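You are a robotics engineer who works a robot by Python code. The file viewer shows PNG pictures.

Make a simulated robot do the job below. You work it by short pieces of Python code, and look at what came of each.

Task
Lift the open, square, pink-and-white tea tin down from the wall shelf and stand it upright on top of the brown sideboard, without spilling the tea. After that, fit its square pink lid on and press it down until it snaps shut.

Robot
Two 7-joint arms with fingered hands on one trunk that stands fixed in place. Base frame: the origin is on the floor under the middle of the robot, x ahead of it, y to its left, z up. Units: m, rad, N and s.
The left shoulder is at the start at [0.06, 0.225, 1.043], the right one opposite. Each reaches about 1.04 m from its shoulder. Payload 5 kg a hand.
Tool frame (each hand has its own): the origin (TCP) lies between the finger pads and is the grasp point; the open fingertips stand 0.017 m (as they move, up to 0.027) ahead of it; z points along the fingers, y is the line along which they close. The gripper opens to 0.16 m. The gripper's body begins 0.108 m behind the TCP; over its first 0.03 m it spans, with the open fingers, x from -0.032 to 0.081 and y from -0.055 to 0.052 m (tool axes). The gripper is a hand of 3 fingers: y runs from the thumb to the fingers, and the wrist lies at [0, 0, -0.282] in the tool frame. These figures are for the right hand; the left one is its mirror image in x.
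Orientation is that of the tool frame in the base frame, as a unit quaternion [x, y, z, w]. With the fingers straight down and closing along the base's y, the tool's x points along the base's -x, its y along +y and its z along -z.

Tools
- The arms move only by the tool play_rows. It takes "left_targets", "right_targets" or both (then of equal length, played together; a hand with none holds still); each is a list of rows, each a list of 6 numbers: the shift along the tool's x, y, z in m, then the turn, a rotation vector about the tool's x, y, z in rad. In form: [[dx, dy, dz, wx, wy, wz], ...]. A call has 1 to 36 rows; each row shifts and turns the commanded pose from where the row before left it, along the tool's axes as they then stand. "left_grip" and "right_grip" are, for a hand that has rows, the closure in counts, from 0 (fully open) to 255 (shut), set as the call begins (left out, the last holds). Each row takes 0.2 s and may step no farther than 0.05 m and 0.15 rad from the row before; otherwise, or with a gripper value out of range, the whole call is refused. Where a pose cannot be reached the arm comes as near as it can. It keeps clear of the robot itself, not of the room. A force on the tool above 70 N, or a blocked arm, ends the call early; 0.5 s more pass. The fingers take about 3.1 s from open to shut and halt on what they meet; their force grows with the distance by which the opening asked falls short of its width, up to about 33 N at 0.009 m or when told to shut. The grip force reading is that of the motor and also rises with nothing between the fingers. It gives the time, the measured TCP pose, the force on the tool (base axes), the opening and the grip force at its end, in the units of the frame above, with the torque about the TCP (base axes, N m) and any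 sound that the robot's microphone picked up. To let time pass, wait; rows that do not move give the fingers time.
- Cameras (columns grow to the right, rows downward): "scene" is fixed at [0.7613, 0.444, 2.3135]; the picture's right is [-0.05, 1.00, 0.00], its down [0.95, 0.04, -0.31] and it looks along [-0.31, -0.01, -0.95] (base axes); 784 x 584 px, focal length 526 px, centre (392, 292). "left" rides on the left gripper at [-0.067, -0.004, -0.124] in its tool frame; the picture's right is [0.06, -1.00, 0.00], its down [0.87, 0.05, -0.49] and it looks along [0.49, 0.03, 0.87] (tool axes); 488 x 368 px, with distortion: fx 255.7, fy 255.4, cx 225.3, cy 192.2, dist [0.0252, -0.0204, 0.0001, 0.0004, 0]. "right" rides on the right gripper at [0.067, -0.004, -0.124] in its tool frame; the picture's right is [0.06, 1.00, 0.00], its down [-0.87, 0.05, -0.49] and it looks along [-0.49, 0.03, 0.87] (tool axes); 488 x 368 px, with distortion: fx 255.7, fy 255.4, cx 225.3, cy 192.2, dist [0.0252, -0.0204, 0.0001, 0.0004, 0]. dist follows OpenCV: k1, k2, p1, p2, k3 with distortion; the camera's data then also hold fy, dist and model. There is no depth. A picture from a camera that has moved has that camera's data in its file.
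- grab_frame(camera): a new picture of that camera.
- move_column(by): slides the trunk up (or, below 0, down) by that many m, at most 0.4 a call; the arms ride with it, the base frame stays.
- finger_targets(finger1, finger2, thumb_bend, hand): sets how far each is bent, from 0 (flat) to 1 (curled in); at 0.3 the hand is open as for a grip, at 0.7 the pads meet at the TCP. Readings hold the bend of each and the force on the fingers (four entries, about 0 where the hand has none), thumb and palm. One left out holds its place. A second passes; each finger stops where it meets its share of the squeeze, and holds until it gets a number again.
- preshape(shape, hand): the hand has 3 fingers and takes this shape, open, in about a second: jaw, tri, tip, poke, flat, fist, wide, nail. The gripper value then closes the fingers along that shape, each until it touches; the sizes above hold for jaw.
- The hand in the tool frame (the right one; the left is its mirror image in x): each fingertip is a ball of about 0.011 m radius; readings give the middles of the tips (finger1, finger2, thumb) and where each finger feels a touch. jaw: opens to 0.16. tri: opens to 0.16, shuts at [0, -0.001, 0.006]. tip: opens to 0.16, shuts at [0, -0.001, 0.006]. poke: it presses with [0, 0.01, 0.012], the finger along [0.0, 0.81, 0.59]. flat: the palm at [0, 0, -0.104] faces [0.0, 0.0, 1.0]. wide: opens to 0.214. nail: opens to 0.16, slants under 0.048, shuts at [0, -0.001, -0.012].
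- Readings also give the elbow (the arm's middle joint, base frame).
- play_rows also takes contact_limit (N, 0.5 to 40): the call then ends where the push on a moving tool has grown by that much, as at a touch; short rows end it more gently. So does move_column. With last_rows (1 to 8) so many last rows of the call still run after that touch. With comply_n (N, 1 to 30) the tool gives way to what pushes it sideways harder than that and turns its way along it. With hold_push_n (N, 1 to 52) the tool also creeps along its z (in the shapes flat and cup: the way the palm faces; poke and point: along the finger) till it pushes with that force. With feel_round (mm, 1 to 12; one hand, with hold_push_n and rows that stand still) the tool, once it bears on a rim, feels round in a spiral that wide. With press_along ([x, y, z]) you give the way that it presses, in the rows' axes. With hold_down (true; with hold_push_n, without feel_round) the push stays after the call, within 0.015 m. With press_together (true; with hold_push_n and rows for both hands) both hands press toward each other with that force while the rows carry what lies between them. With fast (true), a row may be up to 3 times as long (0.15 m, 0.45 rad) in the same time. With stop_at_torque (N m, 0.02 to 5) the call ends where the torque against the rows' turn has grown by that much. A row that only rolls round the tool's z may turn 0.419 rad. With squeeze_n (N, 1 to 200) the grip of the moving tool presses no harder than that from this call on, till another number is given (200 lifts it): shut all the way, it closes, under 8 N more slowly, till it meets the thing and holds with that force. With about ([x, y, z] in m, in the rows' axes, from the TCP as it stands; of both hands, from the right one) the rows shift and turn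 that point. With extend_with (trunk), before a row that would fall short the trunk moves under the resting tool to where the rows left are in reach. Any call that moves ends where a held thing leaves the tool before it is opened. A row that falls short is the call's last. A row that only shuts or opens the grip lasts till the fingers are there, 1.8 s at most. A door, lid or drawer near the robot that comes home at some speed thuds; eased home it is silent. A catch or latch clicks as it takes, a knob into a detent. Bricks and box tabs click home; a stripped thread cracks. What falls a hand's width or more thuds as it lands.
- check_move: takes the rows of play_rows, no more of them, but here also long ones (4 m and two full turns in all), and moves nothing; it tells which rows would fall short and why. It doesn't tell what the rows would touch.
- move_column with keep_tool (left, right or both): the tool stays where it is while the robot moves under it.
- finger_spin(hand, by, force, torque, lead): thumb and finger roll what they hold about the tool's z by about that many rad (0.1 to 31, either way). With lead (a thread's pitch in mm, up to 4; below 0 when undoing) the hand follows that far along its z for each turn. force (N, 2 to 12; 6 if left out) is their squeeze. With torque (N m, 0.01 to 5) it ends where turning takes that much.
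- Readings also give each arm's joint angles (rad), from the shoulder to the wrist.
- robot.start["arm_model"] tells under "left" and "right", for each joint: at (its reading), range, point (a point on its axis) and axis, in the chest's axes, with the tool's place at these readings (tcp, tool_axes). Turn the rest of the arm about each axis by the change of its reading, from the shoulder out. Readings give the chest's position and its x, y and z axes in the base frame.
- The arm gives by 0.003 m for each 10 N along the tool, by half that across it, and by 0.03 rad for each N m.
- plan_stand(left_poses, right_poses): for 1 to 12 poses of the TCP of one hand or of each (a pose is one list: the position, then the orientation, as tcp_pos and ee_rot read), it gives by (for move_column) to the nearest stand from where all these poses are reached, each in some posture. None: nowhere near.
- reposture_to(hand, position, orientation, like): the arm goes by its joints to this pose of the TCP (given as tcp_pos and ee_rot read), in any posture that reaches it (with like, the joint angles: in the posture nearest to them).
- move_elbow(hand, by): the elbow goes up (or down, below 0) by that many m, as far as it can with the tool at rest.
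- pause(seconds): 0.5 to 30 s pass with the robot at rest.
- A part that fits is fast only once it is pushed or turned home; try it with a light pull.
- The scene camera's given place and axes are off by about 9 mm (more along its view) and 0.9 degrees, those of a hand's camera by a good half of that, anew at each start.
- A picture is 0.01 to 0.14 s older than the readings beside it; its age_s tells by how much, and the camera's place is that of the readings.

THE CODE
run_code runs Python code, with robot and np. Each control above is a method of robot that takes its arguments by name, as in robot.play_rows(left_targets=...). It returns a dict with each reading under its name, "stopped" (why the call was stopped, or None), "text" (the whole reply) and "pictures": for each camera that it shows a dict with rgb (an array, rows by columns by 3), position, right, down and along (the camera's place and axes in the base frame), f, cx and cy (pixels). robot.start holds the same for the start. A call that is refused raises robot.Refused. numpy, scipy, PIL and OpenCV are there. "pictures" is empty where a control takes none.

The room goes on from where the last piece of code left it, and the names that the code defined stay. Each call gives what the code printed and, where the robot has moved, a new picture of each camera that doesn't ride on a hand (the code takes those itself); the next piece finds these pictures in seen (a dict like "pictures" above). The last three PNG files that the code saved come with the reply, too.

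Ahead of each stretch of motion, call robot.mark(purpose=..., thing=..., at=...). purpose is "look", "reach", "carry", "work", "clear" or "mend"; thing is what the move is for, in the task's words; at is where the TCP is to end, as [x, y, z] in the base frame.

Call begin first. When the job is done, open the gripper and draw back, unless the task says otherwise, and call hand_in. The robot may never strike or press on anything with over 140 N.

Request:
begin()

```text
The code runs in /workdir/runs/start0.
t: 0.0
left_tcp_pos: [0.4898, 0.225, 1.3407]
left_ee_rot: [0.0, 1.0, 0.0, 0.001]
left_wrist_force: [0.7, -0.1, -0.8]
left_moment: [-0.03, -0.02, -0.01]
left_gripper_width: 0.16
left_grip_force: 0.0
left_shape: jaw
left_bend: [0.3, 0.3, 0.3]
left_finger forces: [0.0, 0.0, 0.0, 0.0, 0.0, 0.0]
left_fingertips: [[-0.015, 0.0906, 0.0063], [0.0156, 0.0912, 0.0058], [-0.0001, -0.0921, 0.0046]]
left_joint angles: [-0.808, 0.367, -0.675, 0.843, -1.431, 2.861, 0.375]
left_elbow: [0.1969, 0.2474, 1.4262]
right_tcp_pos: [0.3672, -0.2247, 1.304]
right_ee_rot: [-0.001, 1.0, 0.001, 0.0]
right_wrist_force: [-0.1, 0.2, -0.3]
right_moment: [-0.02, -0.01, 0.01]
right_gripper_width: 0.1599
right_grip_force: 0.1
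right_shape: jaw
right_bend: [0.3, 0.3, 0.3]
right_finger forces: [0.0, 0.0, 0.1, 0.0, 0.0, 0.0]
right_fingertips: [[0.0146, 0.0901, 0.0068], [-0.0145, 0.0902, 0.0075], [0.0007, -0.0926, 0.0048]]
right_joint angles: [-0.182, -0.051, 0.34, 1.424, -1.288, 2.499, -2.119]
right_elbow: [0.0702, -0.3484, 1.4275]
trunk travel left (down, up): [-0.431, 0.159]
chest position: [0.0006, -0.0004, 1.0429]
chest axes: [[1.0, 0.0, 0.0], [0.0, 1.0, 0.0], [0.0, 0.0, 1.0]]
at 0 s; pictures: scene
```

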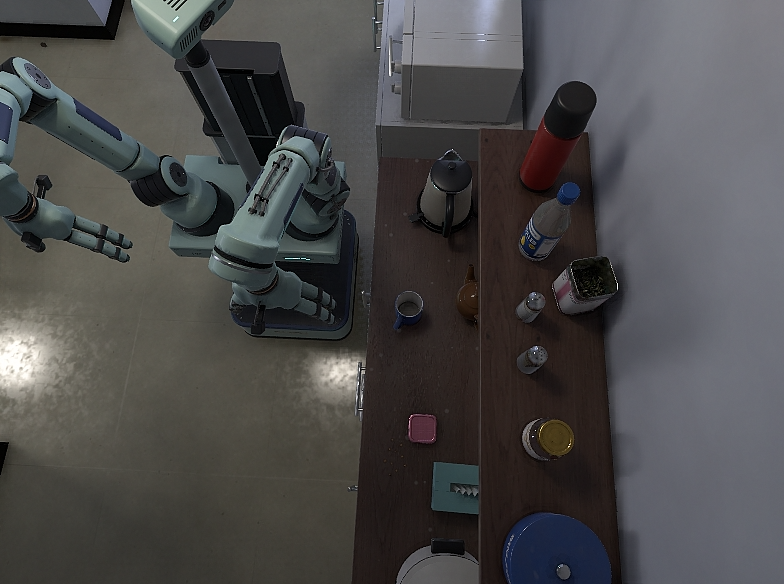

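```python
import numpy as np, cv2
from PIL import Image
print(robot.start.keys())
print(robot.start['arm_model'])
p=robot.start['pictures']['scene']
print({k:v for k,v in p.items() if k!='rgb'})
S0=p
im=Image.fromarray(p['rgb'])
im.crop((340,60,660,400)).resize((1280,1360),Image.LANCZOS).save('a.png')
L=robot.grab_frame(camera='left')
print(L['text'])
Image.fromarray(L['pictures']['left']['rgb']).resize((976,736),Image.LANCZOS).save('l.png')
R=robot.grab_frame(camera='right')
Image.fromarray(R['pictures']['right']['rgb']).resize((976,736),Image.LANCZOS).save('r.png')
print({k:v for k,v in L['pictures']['left'].items() if k!='rgb'})
```

```text
dict_keys(['stopped', 'text', 't', 'left_tcp_pos', 'left_ee_rot', 'left_wrist_force', 'left_moment', 'left_gripper_width', 'left_grip_force', 'left_shape', 'left_bend', 'left_finger forces', 'left_fingertips', 'left_joint angles', 'left_elbow', 'right_tcp_pos', 'right_ee_rot', 'right_wrist_force', 'right_moment', 'right_gripper_width', 'right_grip_force', 'right_shape', 'right_bend', 'right_finger forces', 'right_fingertips', 'right_joint angles', 'right_elbow', 'trunk travel left (down, up)', 'chest position', 'chest axes', 'pictures', 'arm_model'])
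{'left': {'at': [-0.80774, 0.36634, -0.67509, 0.84247, -1.43047, 2.8599, 0.3749], 'range': [[-2.25147, 2.25147], [-1.46608, 2.05949], [-2.56563, 2.56563], [0.03491, 2.56563], [-2.86234, 2.86234], [-2.86234, 2.86234], [-3.00197, 3.00197]], 'point': [[0.06, 0.1663, -0.1603], [0.06, 0.2248, 0.0001], [0.0898, 0.2341, 0.1165], [0.1966, 0.2485, 0.3791], [0.2783, 0.2457, 0.4663], [0.4892, 0.2249, 0.5795], [0.4893, 0.2249, 0.5095]], 'axis': [[0.0, 0.3429, 0.9394], [0.7228, 0.6492, -0.237], [-0.2476, -0.0769, -0.9658], [0.161, 0.9797, -0.1193], [-0.8778, 0.0869, -0.4711], [-0.8064, 0.3169, 0.4993], [-0.0011, 0.0, 1.0]], 'slides': [False, False, False, False, False, False, False], 'tcp': [0.4895, 0.2249, 0.2978], 'tool_axes': [[-1.0, -0.0001, -0.0011], [-0.0001, 1.0, 0.0001], [0.0011, 0.0, -1.0]]}, 'right': {'at': [-0.18082, -0.05131, 0.33964, 1.42471, -1.2877, 2.49844, -2.1197], 'range': [[-2.25147, 2.25147], [-1.46608, 2.05949], [-2.56563, 2.56563], [0.03491, 2.56563], [-2.86234, 2.86234], [-2.86234, 2.86234], [-3.00197, 3.00197]], 'point': [[0.06, -0.1663, -0.1603], [0.06, -0.2248, 0.0001], [0.0539, -0.2671, 0.1128], [0.0734, -0.3483, 0.384], [0.1626, -0.3198, 0.4583], [0.3668, -0.225, 0.5424], [0.3668, -0.225, 0.4724]], 'axis': [[0.0, 0.3429, -0.9394], [-0.1799, 0.9241, 0.3373], [-0.0504, -0.3511, 0.935], [-0.4969, 0.8209, 0.2815], [0.8498, 0.3945, 0.3497], [0.4512, 0.7392, -0.5], [-0.0005, 0.0006, -1.0]], 'slides': [False, False, False, False, False, False, False], 'tcp': [0.3667, -0.2248, 0.2606], 'tool_axes': [[-1.0, -0.0005, 0.0005], [-0.0005, 1.0, 0.0005], [-0.0005, 0.0006, -1.0]]}}
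{'position': array([0.7613, 0.444 , 2.3135]), 'right': array([-0.0458,  0.999 ,  0.    ]), 'down': array([ 0.9512,  0.0436, -0.3054]), 'along': array([-0.3051, -0.014 , -0.9522]), 'f': 526.0, 'cx': 392.0, 'cy': 292.0, 'age_s': 0.094}
taken
{'position': array([0.556 , 0.22  , 1.4645]), 'right': array([-6.220e-02, -9.981e-01,  5.000e-04]), 'down': array([-0.8688,  0.0544,  0.4921]), 'along': array([-0.4912,  0.0302, -0.8705]), 'f': 255.7, 'cx': 225.3, 'cy': 192.2, 'fy': 255.4, 'dist': array([ 0.0252, -0.0204,  0.0001,  0.0004,  0.    ]), 'model': 'radial', 'age_s': 0.079}
at 0 s; pictures: a.png, l.png, r.png
```

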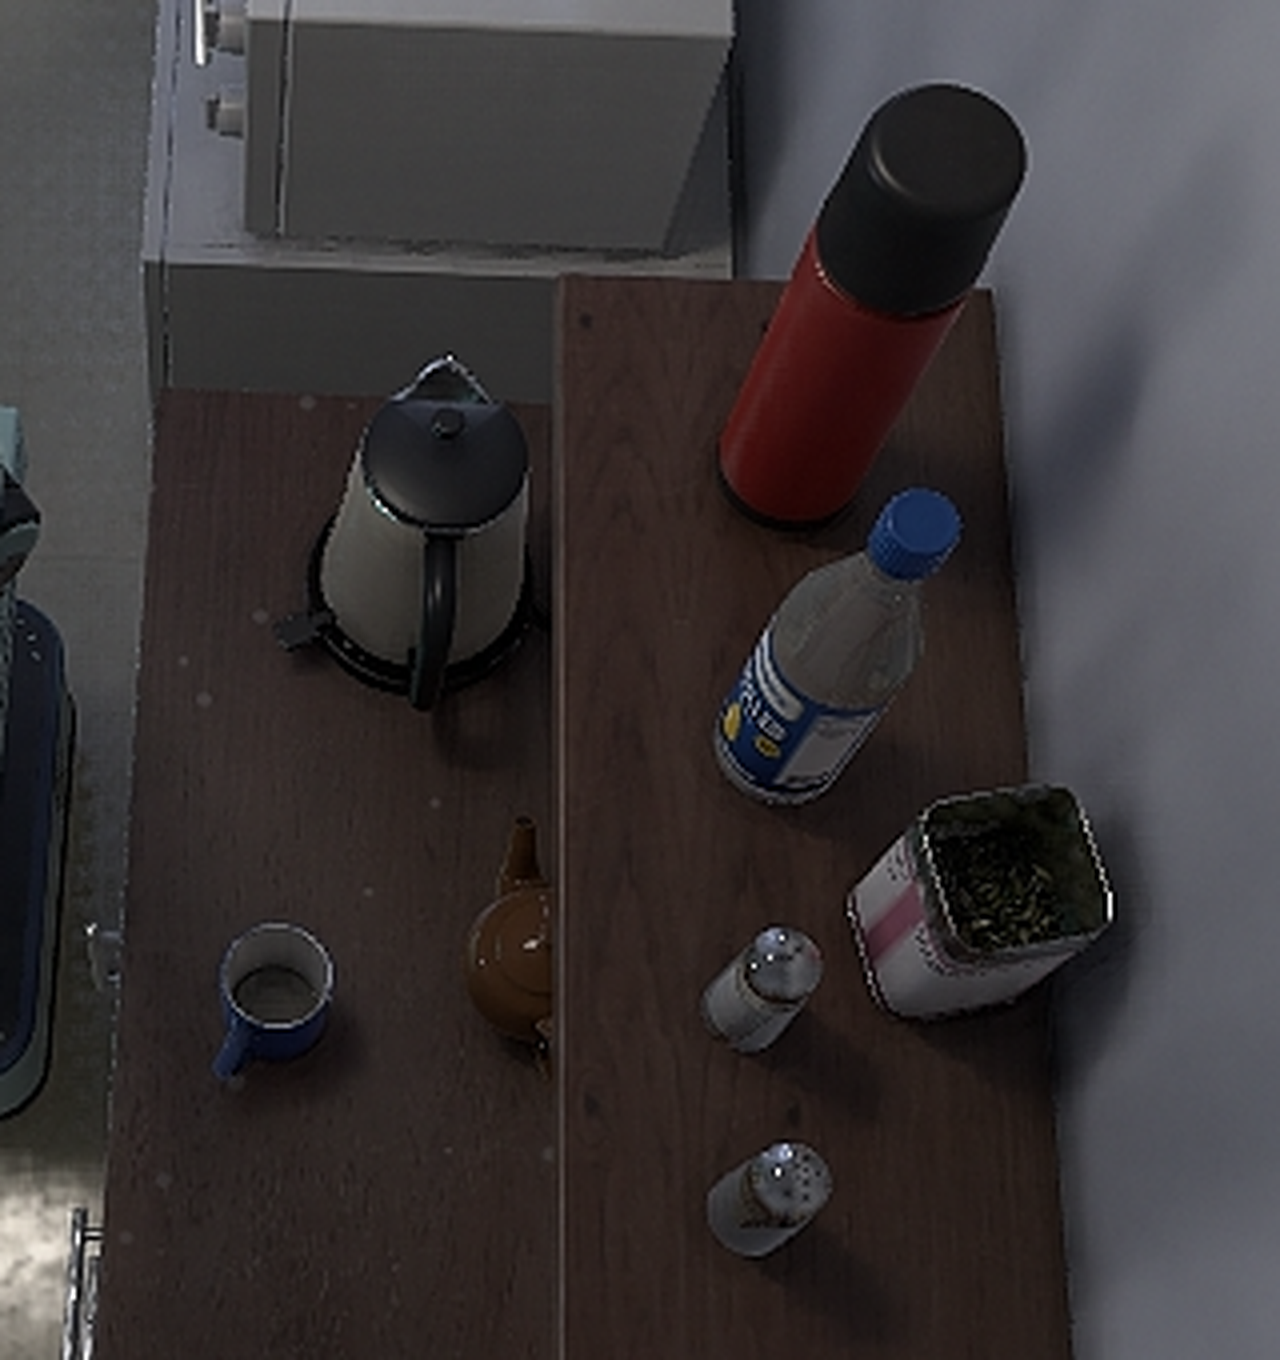

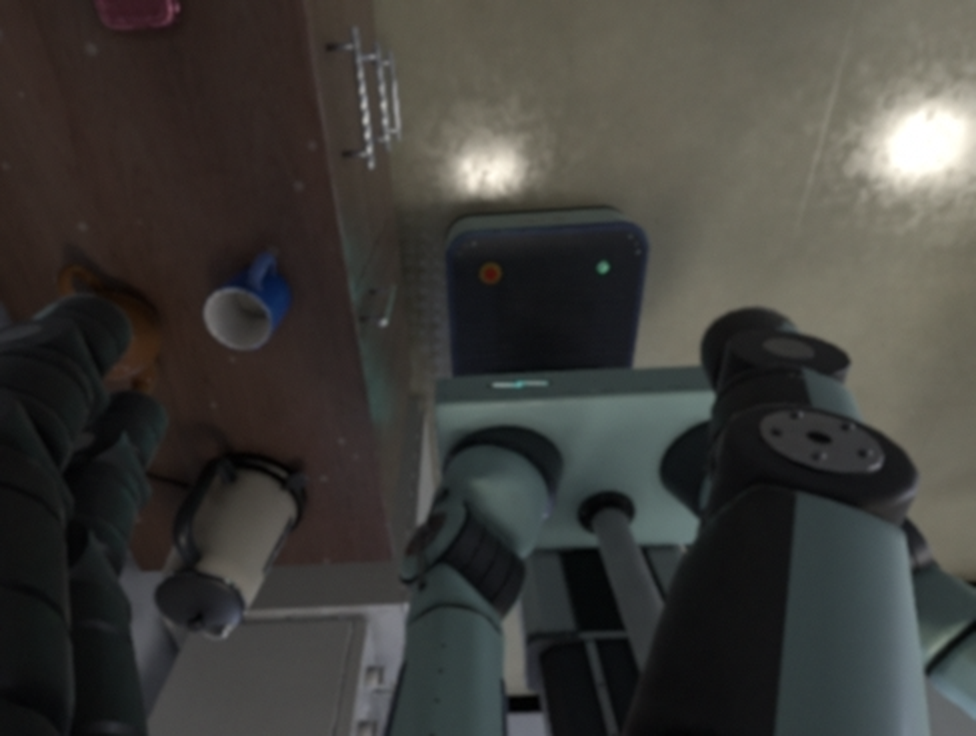

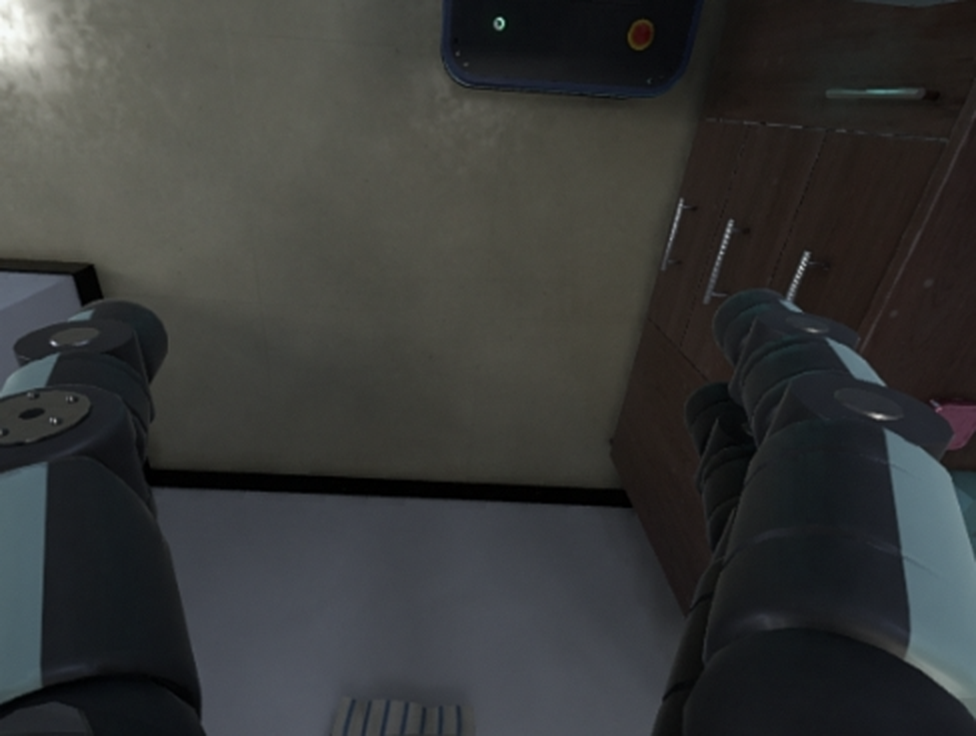

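```python
L0=L['pictures']['left']; R0=R['pictures']['right']
def ray(p,u,v):
    if 'dist' in p:
        K=np.array([[p['f'],0,p['cx']],[0,p['fy'],p['cy']],[0,0,1]])
        x,y=cv2.undistortPoints(np.array([[[u,v]]],float),K,np.array(p['dist'],float))[0,0]
    else:
        x,y=(u-p['cx'])/p['f'],(v-p['cy'])/p['f']
    d=x*np.array(p['right'])+y*np.array(p['down'])+np.array(p['along'])
    return np.array(p['position']),d/np.linalg.norm(d)
def tri(*obs):
    A=np.zeros((3,3));b=np.zeros(3);rs=[]
    for p,u,v in obs:
        o,d=ray(p,u,v);M=np.eye(3)-np.outer(d,d);A+=M;b+=M@o;rs.append((o,M))
    X=np.linalg.solve(A,b)
    return X,[float(np.linalg.norm(M@(X-o))) for o,M in rs]
def onz(p,u,v,z):
    o,d=ray(p,u,v);return o+d*(z-o[2])/d[2]
def proj(p,X):
    X=np.atleast_2d(np.array(X,float))-np.array(p['position'])
    c=np.stack([X@p['right'],X@p['down'],X@p['along']],1)
    x,y=c[:,0]/c[:,2],c[:,1]/c[:,2]
    if 'dist' in p:
        k1,k2,p1,p2,k3=p['dist'];r2=x*x+y*y;f=1+k1*r2+k2*r2*r2
        x,y=x*f+2*p1*x*y+p2*(r2+2*x*x),y*f+p1*(r2+2*y*y)+2*p2*x*y
    return np.stack([p['cx']+p['f']*x,p['cy']+p.get('fy',p['f'])*y],1)
np.set_printoptions(precision=4,suppress=True)
print('mug',tri((S0,409.3,303.8),(L0,119.5,159.5)))
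print('knob',tri((S0,451.7,166),(L0,98,310)))
print('sb corner',tri((S0,379,157.5),(L0,196,281)))
print('spot',tri((S0,381,355),(L0,149,93)))
def crop(p,box,s,name,gain=1.0):
    im=Image.fromarray(np.clip(p['rgb'].astype(float)*gain,0,255).astype(np.uint8)).crop(box)
    im.resize((im.width*s,im.height*s),Image.BICUBIC).save(name)
crop(S0,(530,240,640,330),10,'a.png',1.8)
crop(S0,(340,340,500,540),6,'b.png',1.8)
crop(L0,(0,0,220,200),5,'c.png',1.6)
```

```text
mug (array([0.3484, 0.473 , 0.9213]), [0.001156121078868568, 0.0011561210788686908])
knob (array([-0.0111,  0.5762,  1.0432]), [0.005925803390167207, 0.00592580339016718])
sb corner (array([-0.1657,  0.3643,  0.826 ]), [0.006174910140010432, 0.006174910140010541])
spot (array([0.4765, 0.4   , 0.839 ]), [0.0011474011093314635, 0.0011474011093315613])
at 0 s; pictures: a.png, b.png, c.png
```

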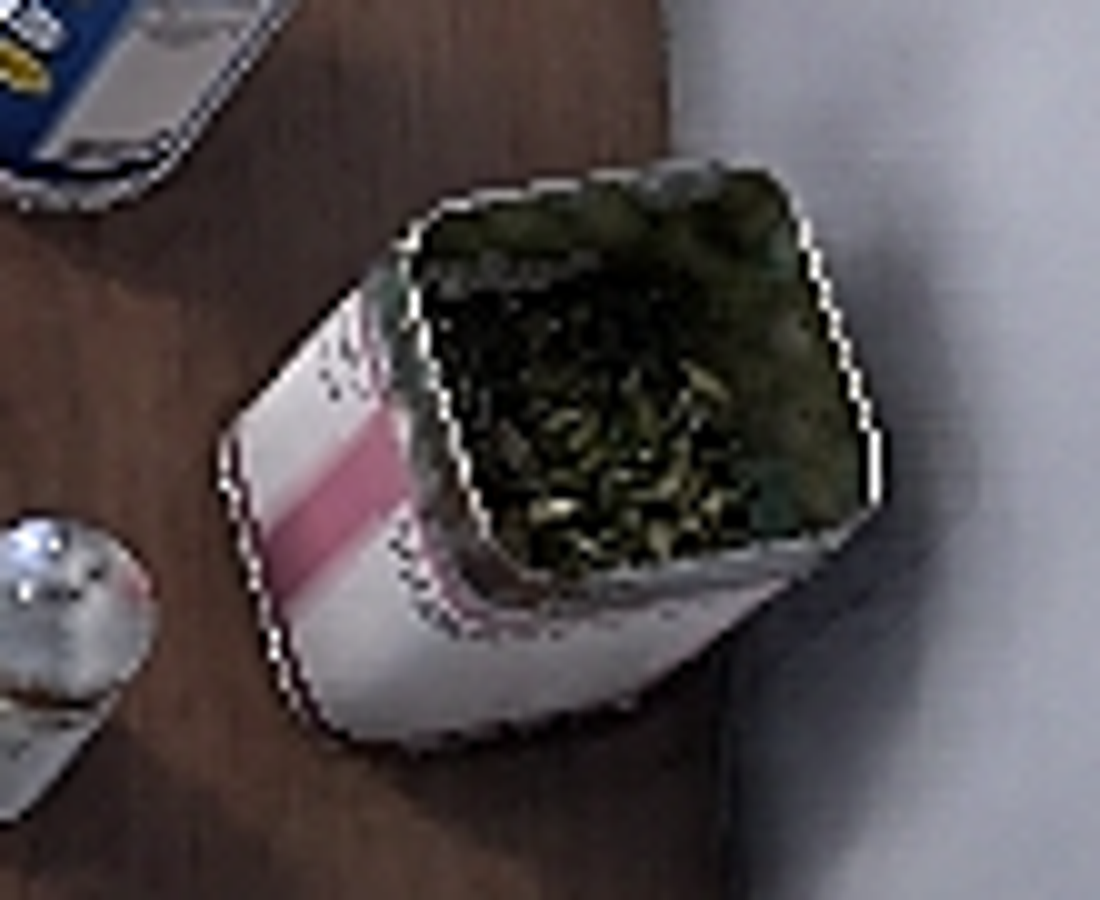

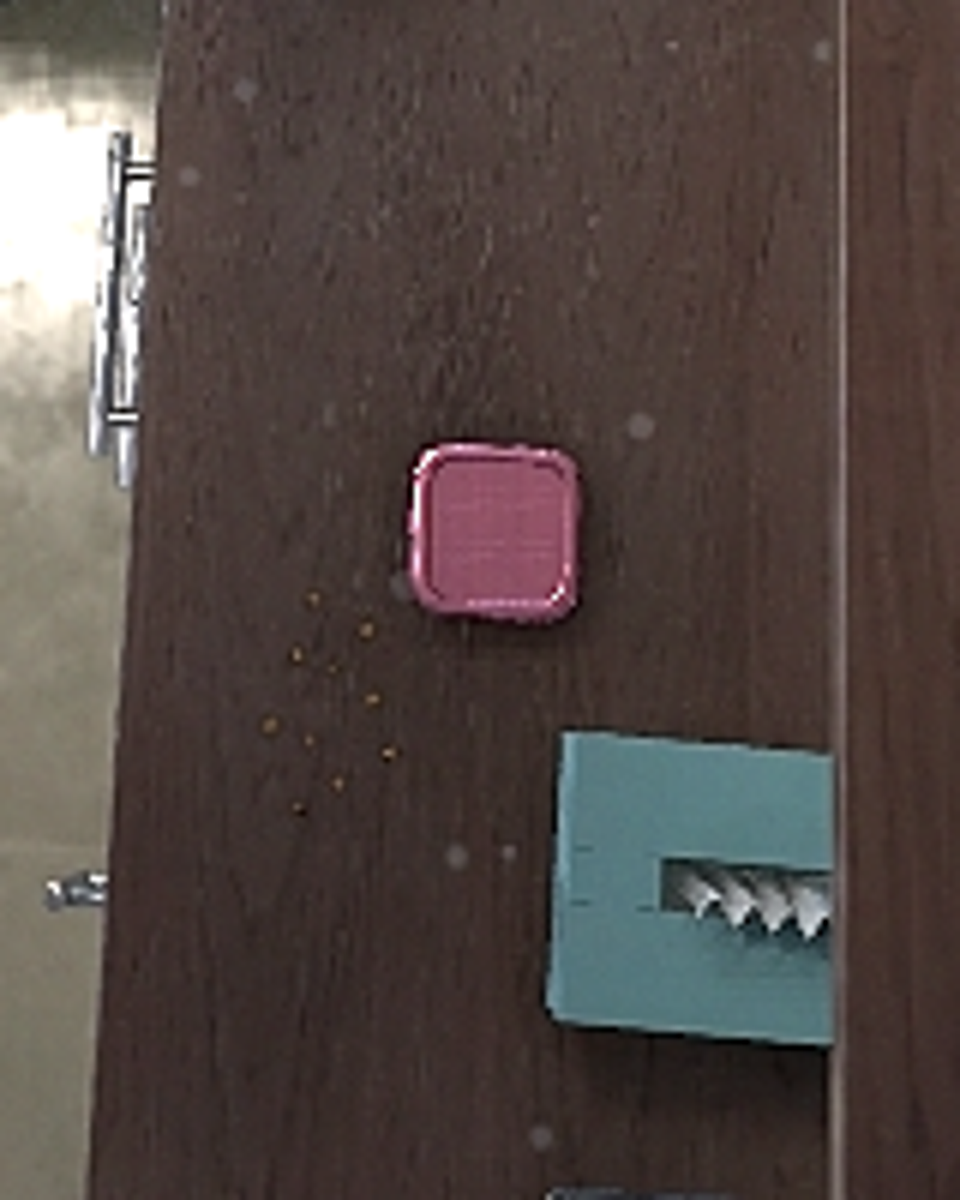

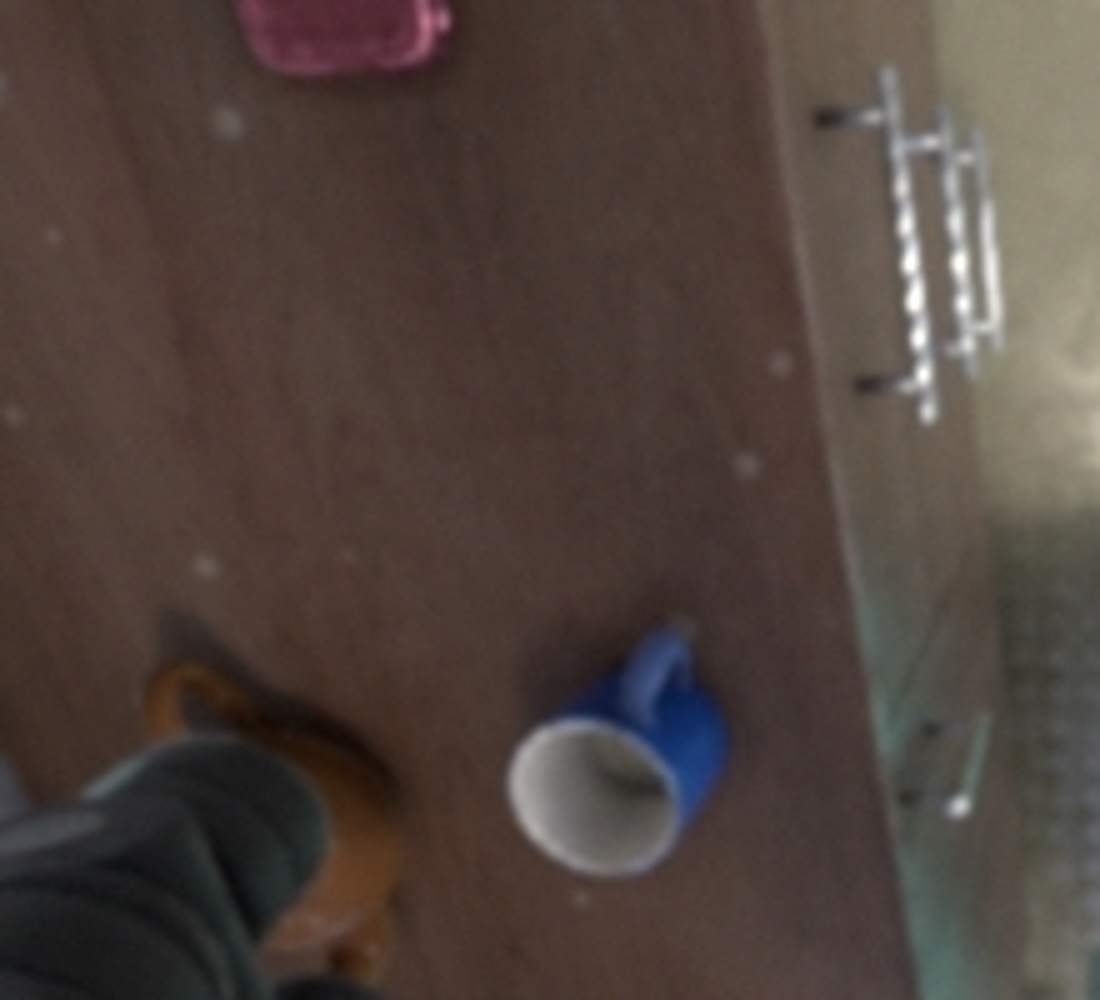

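```python
def cs(x,y,box,s): return (box[0]+(x+0.5)/s-0.5, box[1]+(y+0.5)/s-0.5)
pairs=[((245,89),(747,464)),((188,176),(780,363)),((640,426),(229,123)),((822,50),(206,566))]
for a,b in pairs:
    print(tri((S0,*cs(*a,(340,340),6)),(L0,*cs(*b,(0,0),5))))
z=0.835
for n,(u,v) in dict(e1=(379,158),e2=(353,582),lid=(422.3,428.5),mug=(409,314),box1=(434,462),box2=(431,510)).items(): print(n,onz(S0,u,v,z))
for a in [(410,530),(580,530),(495,443),(495,620)]: print(onz(S0,*cs(*a,(340,340),6),0.85))
for z in [1.15,1.2,1.25,1.3,1.35,1.4]:
    print(z,'front',onz(S0,480,130,z),onz(S0,480,580,z),'back',onz(S0,588,132,z),onz(S0,623,580,z))
    print('   tin bottom',[onz(S0,*cs(*a,(530,240),10),z) for a in [(222,440),(320,760),(700,690)]])
print('wall low', onz(S0,523,100,0.9))
```

```text
(array([0.4774, 0.3982, 0.8453]), [8.827895089875418e-05, 8.82789508987644e-05])
(array([0.5187, 0.3742, 0.8469]), [0.0010848931793071787, 0.001084893179307144])
(array([0.6215, 0.5881, 0.8303]), [0.0013297062038525095, 0.0013297062038523913])
(array([0.4443, 0.6716, 0.831 ]), [0.0011865880700840036, 0.0011865880700839258])
e1 [-0.1624  0.3598  0.835 ]
e2 [1.0552 0.3595 0.835 ]
lid [0.674  0.5226 0.835 ]
mug [0.3525 0.4748 0.835 ]
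box1 [0.7594 0.5564 0.835 ]
box2 [0.8788 0.5511 0.835 ]
[0.6751 0.483  0.85  ]
[0.6716 0.5594 0.85  ]
[0.6351 0.5201 0.85  ]
[0.7123 0.5223 0.85  ]
1.15 front [-0.06    0.6334  1.15  ] [0.9775 0.628  1.15  ] back [-0.0667  0.9111  1.15  ] [0.9646 0.9103 1.15  ]
   tin bottom [array([0.3507, 0.7986, 1.15  ]), array([0.4273, 0.8174, 1.15  ]), array([0.4066, 0.9056, 1.15  ])]
1.2 front [-0.0247  0.6253  1.2   ] [0.9682 0.6201 1.2   ] back [-0.0311  0.891   1.2   ] [0.9559 0.8902 1.2   ]
   tin bottom [array([0.3684, 0.7834, 1.2   ]), array([0.4416, 0.8013, 1.2   ]), array([0.4218, 0.8857, 1.2   ])]
1.25 front [0.0106 0.6171 1.25  ] [0.959  0.6122 1.25  ] back [0.0045 0.871  1.25  ] [0.9471 0.8702 1.25  ]
   tin bottom [array([0.386 , 0.7681, 1.25  ]), array([0.456 , 0.7853, 1.25  ]), array([0.4371, 0.8659, 1.25  ])]
1.3 front [0.0459 0.609  1.3   ] [0.9497 0.6043 1.3   ] back [0.0401 0.8509 1.3   ] [0.9384 0.8502 1.3   ]
   tin bottom [array([0.4036, 0.7529, 1.3   ]), array([0.4704, 0.7693, 1.3   ]), array([0.4523, 0.8461, 1.3   ])]
1.35 front [0.0812 0.6009 1.35  ] [0.9404 0.5964 1.35  ] back [0.0756 0.8308 1.35  ] [0.9297 0.8301 1.35  ]
   tin bottom [array([0.4213, 0.7376, 1.35  ]), array([0.4847, 0.7532, 1.35  ]), array([0.4675, 0.8262, 1.35  ])]
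1.4 front [0.1165 0.5927 1.4   ] [0.9311 0.5884 1.4   ] back [0.1112 0.8107 1.4   ] [0.9209 0.8101 1.4   ]
   tin bottom [array([0.4389, 0.7224, 1.4   ]), array([0.4991, 0.7372, 1.4   ]), array([0.4828, 0.8064, 1.4   ])]
wall low [-0.3546  0.812   0.9   ]
at 0 s; pictures: none, as the robot has not moved
```

```python
from scipy.optimize import least_squares
from scipy.spatial.transform import Rotation as Rot, Slerp
def vert(p,base,top,z):
    B=onz(p,*base,z)
    r=least_squares(lambda h:(proj(p,B+[0,0,h[0]])[0]-top),[0.1]);return B,r.x[0],r.fun
for z in [1.25,1.3,1.35]:
    print(z)
    for n,b,t in [('salt',(525.5,313),(536.5,300)),('pepper',(527,363.5),(539,353.5)),('bottle',(536,243),(569.5,191)),('thermos',(538,175),(577,98))]:
        print('  ',n,vert(S0,b,t,z))
    print('   tin',vert(S0,cs(225,450,(530,240),10),cs(405,255,(530,240),10),z))
rim=[(412,290),(480,510),(600,580),(820,535),(870,430),(805,220),(700,165),(480,202)]
for z in [1.35,1.4,1.45]:
    P=np.array([onz(S0,*cs(*a,(530,240),10),z) for a in rim])
    print(z,P.mean(0),np.linalg.norm(P[0:2].mean(0)-P[4:6].mean(0)),np.linalg.norm(P[2:4].mean(0)-P[6:8].mean(0)),[np.degrees(np.arctan2(*(P[i+1]-P[i])[[1,0]])).round(1) for i in (0,2,4,6)])
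AM=robot.start['arm_model']
def fk(q,hand='left',chest=np.array([0,0,1.0429])):
    m=AM[hand];Rr=np.eye(3);t=np.zeros(3);pts=[]
    for i in range(7):
        a=np.array(m['axis'][i]);a=a/np.linalg.norm(a);p=np.array(m['point'][i])
        pts.append(Rr@p+t+chest)
        Ri=Rot.from_rotvec(a*(q[i]-m['at'][i])).as_matrix()
        t=Rr@(p-Ri@p)+t;Rr=Rr@Ri
    return Rr@np.array(m['tcp'])+t+chest,Rr@np.array(m['tool_axes']).T,np.array(pts)
print(fk(robot.start['left_joint angles']))
def ori(yaw,pitch):
    # yaw: heading of the fingers (deg from +x), pitch: deg below the horizontal; camera on the upper side
    y,p=np.radians([yaw,pitch]);h=np.array([np.cos(y),np.sin(y),0]);u=np.array([0,0,1.])
    z=h*np.cos(p)-u*np.sin(p);x=-h*np.sin(p)-u*np.cos(p)
    return np.stack([x,np.cross(z,x),z],1)
def pose(p,Rm): return list(map(float,p))+list(map(float,Rot.from_matrix(Rm).as_quat()))
for pit in [35,45,55]:
    Rm=ori(104,pit);g=np.array([0.43,0.80,1.38])
    print(pit,robot.plan_stand(left_poses=[pose(g,Rm),pose(g-0.15*Rm[:,2],Rm),pose(g+[0.02,-0.1,0.13],Rm),pose([0.5,0.5,1.5],Rm),pose([0.53,0.47,0.92],Rm)])['text'])
```

```text
1.25
   salt (array([0.4539, 0.7101, 1.25  ]), np.float64(0.09111787541970186), array([0.4132, 0.3734]))
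   pepper (array([0.5606, 0.7098, 1.25  ]), np.float64(0.09615363234378602), array([0.6427, 0.8926]))
   bottle (array([0.2936, 0.7381, 1.25  ]), np.float64(0.23155279563777573), array([0.6278, 0.4153]))
   thermos (array([0.1246, 0.749 , 1.25  ]), np.float64(0.2676988451277555), array([0.2849, 0.1456]))
   tin (array([0.3882, 0.7687, 1.25  ]), np.float64(0.11811094313477702), array([-0.1521, -0.1382]))
1.3
   salt (array([0.4684, 0.6976, 1.3   ]), np.float64(0.08683400727086742), array([0.4132, 0.3734]))
   pepper (array([0.57  , 0.6973, 1.3   ]), np.float64(0.09163301029295846), array([0.6427, 0.8926]))
   bottle (array([0.3156, 0.7242, 1.3   ]), np.float64(0.22066643948430706), array([0.6278, 0.4153]))
   thermos (array([0.1545, 0.7347, 1.3   ]), np.float64(0.255113097385989), array([0.2849, 0.1456]))
   tin (array([0.4058, 0.7534, 1.3   ]), np.float64(0.11255800739948238), array([-0.1521, -0.1382]))
1.35
   salt (array([0.4828, 0.6851, 1.35  ]), np.float64(0.0825501390821206), array([0.4132, 0.3734]))
   pepper (array([0.5794, 0.6848, 1.35  ]), np.float64(0.08711238820564665), array([0.6427, 0.8926]))
   bottle (array([0.3376, 0.7104, 1.35  ]), np.float64(0.2097800832837826), array([0.6278, 0.4153]))
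   thermos (array([0.1845, 0.7203, 1.35  ]), np.float64(0.24252735012358065), array([0.2849, 0.1456]))
   tin (array([0.4233, 0.7381, 1.35  ]), np.float64(0.10700507166387066), array([-0.1521, -0.1382]))
1.35 [0.4021 0.8206 1.35  ] 0.07940076887559643 0.07831103822436793 [np.float64(13.2), np.float64(104.4), np.float64(-168.1), np.float64(-77.4)]
1.4 [0.4207 0.801  1.4   ] 0.07528033458002821 0.07424715455937746 [np.float64(13.2), np.float64(104.4), np.float64(-168.1), np.float64(-77.4)]
1.45 [0.4394 0.7815 1.45  ] 0.07115990028446022 0.07018327089438685 [np.float64(13.2), np.float64(104.4), np.float64(-168.1), np.float64(-77.4)]
(array([0.4895, 0.2244, 1.3404]), array([[-1.    , -0.0004, -0.0001],
       [-0.0004,  1.    ,  0.0001],
       [ 0.0001,  0.0002, -1.    ]]), array([[0.06  , 0.1663, 0.8826],
       [0.06  , 0.2248, 1.043 ],
       [0.0898, 0.234 , 1.1594],
       [0.1967, 0.2483, 1.422 ],
       [0.2785, 0.2454, 1.5091],
       [0.4895, 0.2244, 1.6221],
       [0.4895, 0.2244, 1.5521]]))
35 by: None
45 by: None
55 by: None
at 0 s; pictures: scene
```

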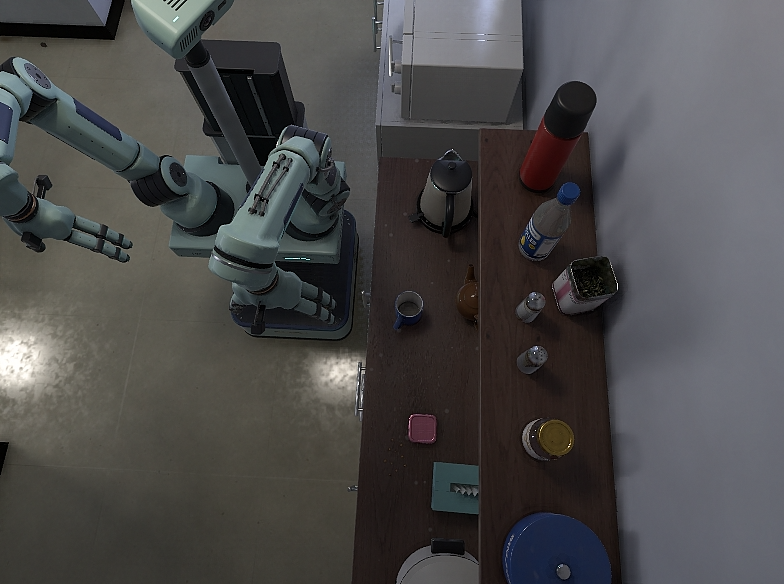

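```python
for pit in [35,45,55]:
    Rm=ori(104,pit);g=np.array([0.43,0.80,1.38])
    print(pit,[robot.plan_stand(left_poses=[pose(q,Rm)])['text'] for q in [g,g-0.15*Rm[:,2],g+[0.02,-0.1,0.13],[0.5,0.5,1.5],[0.53,0.47,0.92]]])
print(AM['left']['point'])
```

```text
35 ['by: 0.1', 'by: 0.1', 'by: None', 'by: 0.1', 'by: 0.0']
45 ['by: 0.1', 'by: None', 'by: None', 'by: None', 'by: 0.0']
55 ['by: None', 'by: None', 'by: None', 'by: None', 'by: 0.0']
[[0.06, 0.1663, -0.1603], [0.06, 0.2248, 0.0001], [0.0898, 0.2341, 0.1165], [0.1966, 0.2485, 0.3791], [0.2783, 0.2457, 0.4663], [0.4892, 0.2249, 0.5795], [0.4893, 0.2249, 0.5095]]
at 0 s; pictures: scene
```

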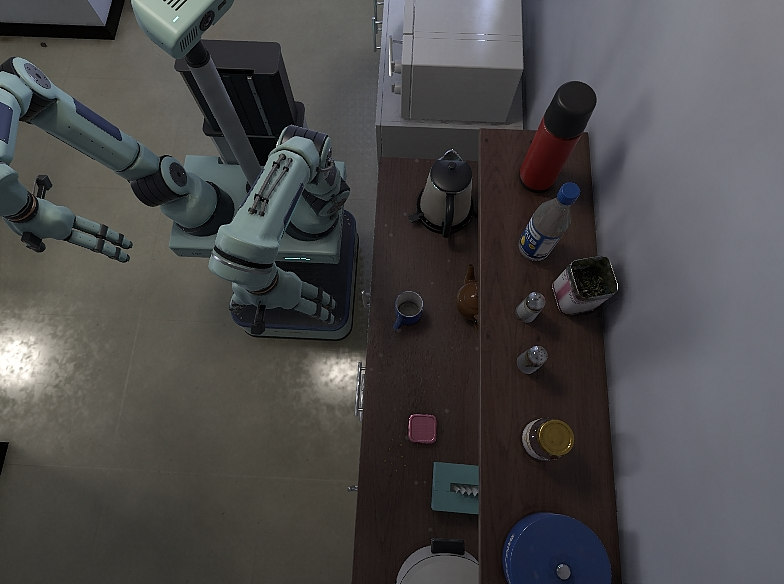

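```python
def ik(p,Rm,q0,up=0.0,hand='left',w=0.02):
    rg=np.array(AM[hand]['range']);ch=np.array([0,0,1.0429+up])
    q0=np.clip(q0,rg[:,0]+1e-3,rg[:,1]-1e-3)
    def f(q):
        P,Rr,_=fk(q,hand,ch)
        return np.r_[(P-p)*10,Rot.from_matrix(Rr@Rm.T).as_rotvec()*2,w*(q-q0)]
    r=least_squares(f,q0,bounds=(rg[:,0],rg[:,1]))
    P,Rr,pts=fk(r.x,hand,ch)
    return r.x,np.linalg.norm(P-p),np.linalg.norm(Rot.from_matrix(Rr@Rm.T).as_rotvec()),pts
def path(p0,R0_,wps,step=0.03,rstep=0.1):
    out=[]
    for p1,R1 in wps:
        p1=np.array(p1,float)
        n=max(1,int(np.ceil(max(np.linalg.norm(p1-p0)/step,np.linalg.norm(Rot.from_matrix(R0_.T@R1).as_rotvec())/rstep)-1e-9)))
        sl=Slerp([0,1],Rot.from_matrix([R0_,R1]))
        out+=[(p0+(p1-p0)*k/n,sl(k/n).as_matrix()) for k in range(1,n+1)]
        p0,R0_=p1,R1
    return out
def sim(poses,q,up,every=3):
    for i,(p,Rm) in enumerate(poses):
        q,e,er,pts=ik(p,Rm,q,up)
        if i%every==0 or i==len(poses)-1 or e>0.002: print(i,p.round(3),q.round(2),round(e,4),round(er,3),'elb',pts[3].round(2),'d',round(np.linalg.norm(pts[5]-pts[1]),3))
    return q
q0=np.array(robot.start['left_joint angles']);p0=np.array(robot.start['left_tcp_pos']);Ra=Rot.from_quat(robot.start['left_ee_rot']).as_matrix()
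for pit in [40,45]:
    Rm=ori(103,pit);g=np.array([0.425,0.80,1.385])
    print(pit)
    sim(path(p0+[0,0,.15],Ra,[([0.48,0.55,1.52],ori(103,35)),(g-0.15*Rm[:,2],Rm),(g,Rm),(g+[0.003,-0.012,0.115],Rm),([0.48,0.52,1.50],Rm),([0.5,0.46,1.3],Rm),([0.53,0.47,0.92],Rm)]),q0,0.15)
```

```text
40
0 [0.489 0.241 1.492] [-0.82  0.33 -0.66  0.88 -1.4   2.74  0.56] 0.0 0.0 elb [0.19 0.26 1.58] d 0.716
3 [0.488 0.29  1.497] [-0.88  0.25 -0.65  0.99 -1.44  2.54  0.96] 0.0 0.0 elb [0.16 0.28 1.58] d 0.702
6 [0.486 0.339 1.501] [-0.93  0.2  -0.66  1.07 -1.56  2.43  1.26] 0.0 0.0 elb [0.14 0.29 1.58] d 0.689
9 [0.485 0.388 1.505] [-0.94  0.17 -0.68  1.14 -1.69  2.37  1.52] 0.0 0.0 elb [0.14 0.3  1.58] d 0.679
12 [0.483 0.436 1.51 ] [-0.92  0.18 -0.71  1.18 -1.8   2.32  1.75] 0.0 0.0 elb [0.14 0.3  1.58] d 0.672
15 [0.482 0.485 1.514] [-0.85  0.22 -0.76  1.17 -1.87  2.28  1.97] 0.0 0.0 elb [0.16 0.29 1.58] d 0.672
18 [0.48  0.534 1.519] [-0.73  0.3  -0.79  1.12 -1.9   2.24  2.17] 0.0 0.0 elb [0.18 0.28 1.57] d 0.681
21 [0.468 0.605 1.505] [-0.57  0.28 -0.78  1.1  -1.81  2.1   2.27] 0.0 0.0 elb [0.19 0.31 1.57] d 0.684
24 [0.451 0.688 1.481] [-0.35  0.25 -0.75  1.06 -1.62  1.89  2.27] 0.0 0.0 elb [0.19 0.34 1.56] d 0.691
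27 [0.435 0.755 1.424] [-0.18  0.24 -0.73  1.18 -1.47  1.62  2.42] 0.0 0.0 elb [0.19 0.36 1.55] d 0.672
30 [0.426 0.797 1.414] [-0.06  0.27 -0.73  1.12 -1.37  1.52  2.39] 0.0 0.0 elb [0.2  0.37 1.54] d 0.681
33 [0.428 0.788 1.5  ] [-0.01  0.36 -0.75  0.74 -1.33  1.76  2.04] 0.0 0.0 elb [0.23 0.37 1.53] d 0.732
36 [0.444 0.708 1.5  ] [-0.31  0.28 -0.78  0.96 -1.56  1.88  2.18] 0.0 0.0 elb [0.2  0.34 1.55] d 0.707
39 [0.459 0.627 1.5  ] [-0.53  0.26 -0.8   1.07 -1.72  2.05  2.24] 0.0 0.0 elb [0.19 0.32 1.56] d 0.69
42 [0.475 0.547 1.5  ] [-0.69  0.3  -0.82  1.12 -1.82  2.23  2.25] 0.0 0.0 elb [0.19 0.29 1.57] d 0.682
45 [0.486 0.503 1.443] [-0.73  0.29 -0.75  1.32 -1.8   2.2   2.48] 0.0 0.0 elb [0.18 0.28 1.57] d 0.644
48 [0.494 0.477 1.357] [-0.67  0.3  -0.66  1.55 -1.69  2.05  2.8 ] 0.0 0.0 elb [0.19 0.29 1.57] d 0.595
51 [0.502 0.461 1.271] [-0.98  0.59 -1.22  1.71 -1.15  1.54  3.  ] 0.0001 0.001 elb [0.22 0.17 1.56] d 0.556
54 [0.509 0.463 1.183] [-0.95  0.91 -1.42  1.82 -0.69  1.15  3.  ] 0.0 0.0 elb [0.28 0.08 1.5 ] d 0.527
57 [0.516 0.465 1.095] [-0.86  1.13 -1.42  1.87 -0.39  0.93  3.  ] 0.0 0.0 elb [0.33 0.04 1.44] d 0.512
60 [0.523 0.468 1.008] [-0.77  1.32 -1.37  1.87 -0.15  0.79  3.  ] 0.0 0.0 elb [0.37 0.03 1.36] d 0.513
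63 [0.53 0.47 0.92] [-0.69  1.5  -1.31  1.81  0.05  0.71  3.  ] 0.0 0.0 elb [0.39 0.02 1.29] d 0.528
45
0 [0.489 0.241 1.492] [-0.82  0.33 -0.66  0.88 -1.4   2.74  0.56] 0.0 0.0 elb [0.19 0.26 1.58] d 0.716
3 [0.488 0.29  1.497] [-0.88  0.25 -0.65  0.99 -1.44  2.54  0.96] 0.0 0.0 elb [0.16 0.28 1.58] d 0.702
6 [0.486 0.339 1.501] [-0.93  0.2  -0.66  1.07 -1.56  2.43  1.26] 0.0 0.0 elb [0.14 0.29 1.58] d 0.689
9 [0.485 0.388 1.505] [-0.94  0.17 -0.68  1.14 -1.69  2.37  1.52] 0.0 0.0 elb [0.14 0.3  1.58] d 0.679
12 [0.483 0.436 1.51 ] [-0.92  0.18 -0.71  1.18 -1.8   2.32  1.75] 0.0 0.0 elb [0.14 0.3  1.58] d 0.672
15 [0.482 0.485 1.514] [-0.85  0.22 -0.76  1.17 -1.87  2.28  1.97] 0.0 0.0 elb [0.16 0.29 1.58] d 0.672
18 [0.48  0.534 1.519] [-0.73  0.3  -0.79  1.12 -1.9   2.24  2.17] 0.0 0.0 elb [0.18 0.28 1.57] d 0.681
21 [0.47  0.599 1.51 ] [-0.57  0.29 -0.78  1.06 -1.8   2.13  2.22] 0.0 0.0 elb [0.19 0.3  1.57] d 0.692
24 [0.454 0.672 1.496] [-0.34  0.29 -0.75  0.94 -1.59  1.99  2.15] 0.0 0.0 elb [0.2  0.33 1.55] d 0.708
27 [0.439 0.738 1.449] [-0.15  0.27 -0.71  1.01 -1.42  1.77  2.23] 0.0 0.0 elb [0.2  0.36 1.55] d 0.699
30 [0.425 0.8   1.385] [ 0.02  0.28 -0.68  1.11 -1.27  1.51  2.35] 0.0 0.0 elb [0.2  0.38 1.54] d 0.683
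33 [0.427 0.791 1.471] [ 0.06  0.37 -0.71  0.74 -1.26  1.78  2.02] 0.0 0.0 elb [0.23 0.38 1.52] d 0.732
36 [0.438 0.734 1.5  ] [-0.12  0.35 -0.75  0.75 -1.4   1.92  2.  ] 0.0 0.0 elb [0.23 0.36 1.54] d 0.731
39 [0.454 0.654 1.5  ] [-0.39  0.29 -0.78  0.93 -1.59  2.05  2.12] 0.0 0.0 elb [0.2  0.33 1.56] d 0.71
42 [0.47  0.574 1.5  ] [-0.59  0.3  -0.8   1.02 -1.73  2.21  2.17] 0.0 0.0 elb [0.19 0.3  1.57] d 0.698
45 [0.483 0.511 1.471] [-0.7   0.3  -0.77  1.16 -1.76  2.26  2.3 ] 0.0 0.0 elb [0.19 0.29 1.57] d 0.675
48 [0.491 0.486 1.386] [-0.67  0.27 -0.67  1.44 -1.66  2.1   2.66] 0.0 0.0 elb [0.18 0.29 1.57] d 0.62
51 [0.5  0.46 1.3 ] [-0.61  0.3  -0.6   1.63 -1.54  1.91  2.96] 0.0 0.0 elb [0.2  0.29 1.57] d 0.575
54 [0.507 0.462 1.212] [-0.95  0.71 -1.33  1.77 -0.86  1.3   3.  ] 0.0 0.0 elb [0.25 0.14 1.54] d 0.54
57 [0.514 0.465 1.125] [-0.88  0.95 -1.38  1.85 -0.52  1.01  3.  ] 0.0 0.0 elb [0.3  0.09 1.49] d 0.518
60 [0.521 0.467 1.037] [-0.78  1.15 -1.35  1.88 -0.26  0.82  3.  ] 0.0 0.0 elb [0.35 0.06 1.42] d 0.51
63 [0.528 0.469 0.949] [-0.69  1.33 -1.29  1.85 -0.05  0.7   3.  ] 0.0 0.0 elb [0.39 0.05 1.35] d 0.517
64 [0.53 0.47 0.92] [-0.66  1.39 -1.27  1.83  0.02  0.67  3.  ] 0.0 0.0 elb [0.4  0.05 1.32] d 0.523
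at 0 s; pictures: none, as the robot has not moved
```

```python
ST={'r':robot.start}
def cur(r=None):
    r=r or ST['r'];return np.array(r['left_tcp_pos']),Rot.from_quat(r['left_ee_rot']).as_matrix()
def smooth(p0,R0_,wps,step=0.04,rstep=0.13,blend=0.04,ease=True):
    P=[np.array(p0,float)]+[np.array(w[0],float) for w in wps];Rs=Rot.from_matrix([R0_]+[w[1] for w in wps])
    seg=[max(np.linalg.norm(P[i+1]-P[i])/step,(Rs[i].inv()*Rs[i+1]).magnitude()/rstep,1e-6) for i in range(len(wps))]
    T=np.r_[0,np.cumsum(seg)];sl=Slerp(T,Rs);P=np.array(P)
    def at(t):
        t=float(np.clip(t,0,T[-1]));b=min(blend/step,t,T[-1]-t)
        ts=np.clip(t+np.linspace(-b,b,9),0,T[-1])
        return np.stack([np.interp(ts,T,P[:,k]) for k in range(3)],1).mean(0),sl(ts).mean().as_matrix()
    n=int(np.ceil(T[-1]))
    if ease and n>=2:
        n=int(np.ceil(T[-1]+2));v=np.ones(n);v[0]=v[-1]=0.33
        if n>3: v[1]=v[-2]=0.67
    else: v=np.ones(max(n,1))
    s=np.cumsum(v)/v.sum()*T[-1]
    return [at(t) for t in s]
def torows(p0,R0_,poses):
    rows=[]
    for p,Rm in poses:
        rows.append([float(x) for x in np.r_[R0_.T@(p-p0),Rot.from_matrix(R0_.T@Rm).as_rotvec()]]);p0,R0_=p,Rm
    return rows
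def show(r):
    ST['r']=r
    p,Rm=cur(r)
    print('t',r['t'],'stopped',r['stopped'],'tcp',p,'z',Rm[:,2],'y',Rm[:,1])
    for k in ['left_wrist_force','left_moment','left_gripper_width','left_grip_force','left_finger forces','left_fingertips','left_joint angles','left_elbow','trunk travel left (down, up)']: print('  ',k,r.get(k))
    ex=[l for l in r['text'].split('\n') if not l.startswith(('left_','right_','t:','chest','trunk'))]
    print('  ',ex)
def plan(wps,**k):
    p0,R0_=cur();return torows(p0,R0_,smooth(p0,R0_,wps,**k))
def go(wps,step=0.04,rstep=0.13,blend=0.04,ease=True,**k):
    rows=plan(wps,step=step,rstep=rstep,blend=blend,ease=ease)
    r=robot.play_rows(left_targets=rows,**k);print(len(rows),'rows');show(r);return r
def snap(name='l.png',s=2,gain=1.3):
    p=robot.grab_frame(camera='left')['pictures']['left'];crop(p,(0,0,488,368),s,name,gain);return p
look=[0.485,0.535,1.53]
robot.mark(purpose='reach',thing='tea tin',at=look)
r=robot.move_column(by=0.155);show(r)
rows=plan([(look,ori(103,35))])
c=robot.check_move(left_targets=rows);print(c['text'])
```

```text
t 2.4 stopped None tcp [0.4917 0.2246 1.4949] z [ 0.  0. -1.] y [0. 1. 0.]
   left_wrist_force [0.1, -0.1, 0.4]
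   left_moment [0.03, 0.0, 0.01]
   left_gripper_width 0.16
   left_grip_force 0.0
   left_finger forces [0.0, 0.1, 0.0, 0.0, 0.0, 0.1]
   left_fingertips [[-0.015, 0.0906, 0.0063], [0.0156, 0.0912, 0.0058], [-0.0001, -0.0921, 0.0046]]
   left_joint angles [-0.812, 0.368, -0.682, 0.843, -1.428, 2.861, 0.372]
   left_elbow [0.1964, 0.2476, 1.578]
   trunk travel left (down, up) [-0.586, 0.004]
   []
every row is in reach
left fingertips at the last pose, as now bent (base frame): [[0.391, 0.528, 1.539], [0.395, 0.511, 1.515], [0.571, 0.56, 1.528]]
at 2 s; pictures: scene
```

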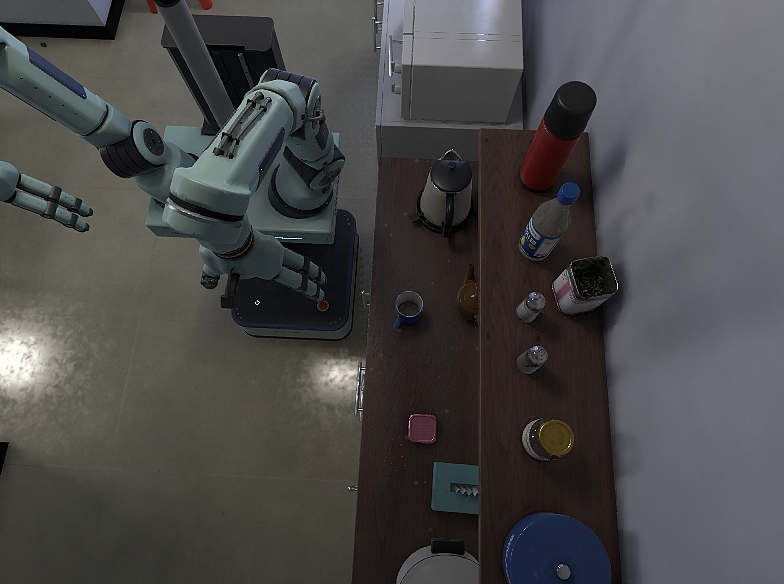

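```python
L1=snap('c.png')
S1=seen['scene'];r_S1=ST['r']
r=go([(look,ori(103,35))],left_grip=70)
L2=snap('l.png');r_L2=r
```

```text
18 rows
t 6.3 stopped None tcp [0.4819 0.5364 1.5302] z [-0.1901  0.7985 -0.5712] y [-0.9735 -0.2288  0.0042]
   left_wrist_force [0.2, -0.2, 0.7]
   left_moment [-0.02, 0.02, 0.0]
   left_gripper_width 0.1129
   left_grip_force 0.1
   left_finger forces [0.0, 0.0, 0.0, 0.0, 0.0, 0.0]
   left_fingertips [[-0.0148, 0.0681, 0.0058], [0.0151, 0.0677, 0.0058], [0.0, -0.0704, 0.0052]]
   left_joint angles [-0.714, 0.358, -0.841, 1.058, -1.895, 2.264, 2.19]
   left_elbow [0.2019, 0.2703, 1.5718]
   trunk travel left (down, up) [-0.586, 0.004]
   ["left joints allow a turn about the tool's z of: [5.236, -0.873]"]
at 6 s; pictures: scene, c.png, l.png
```

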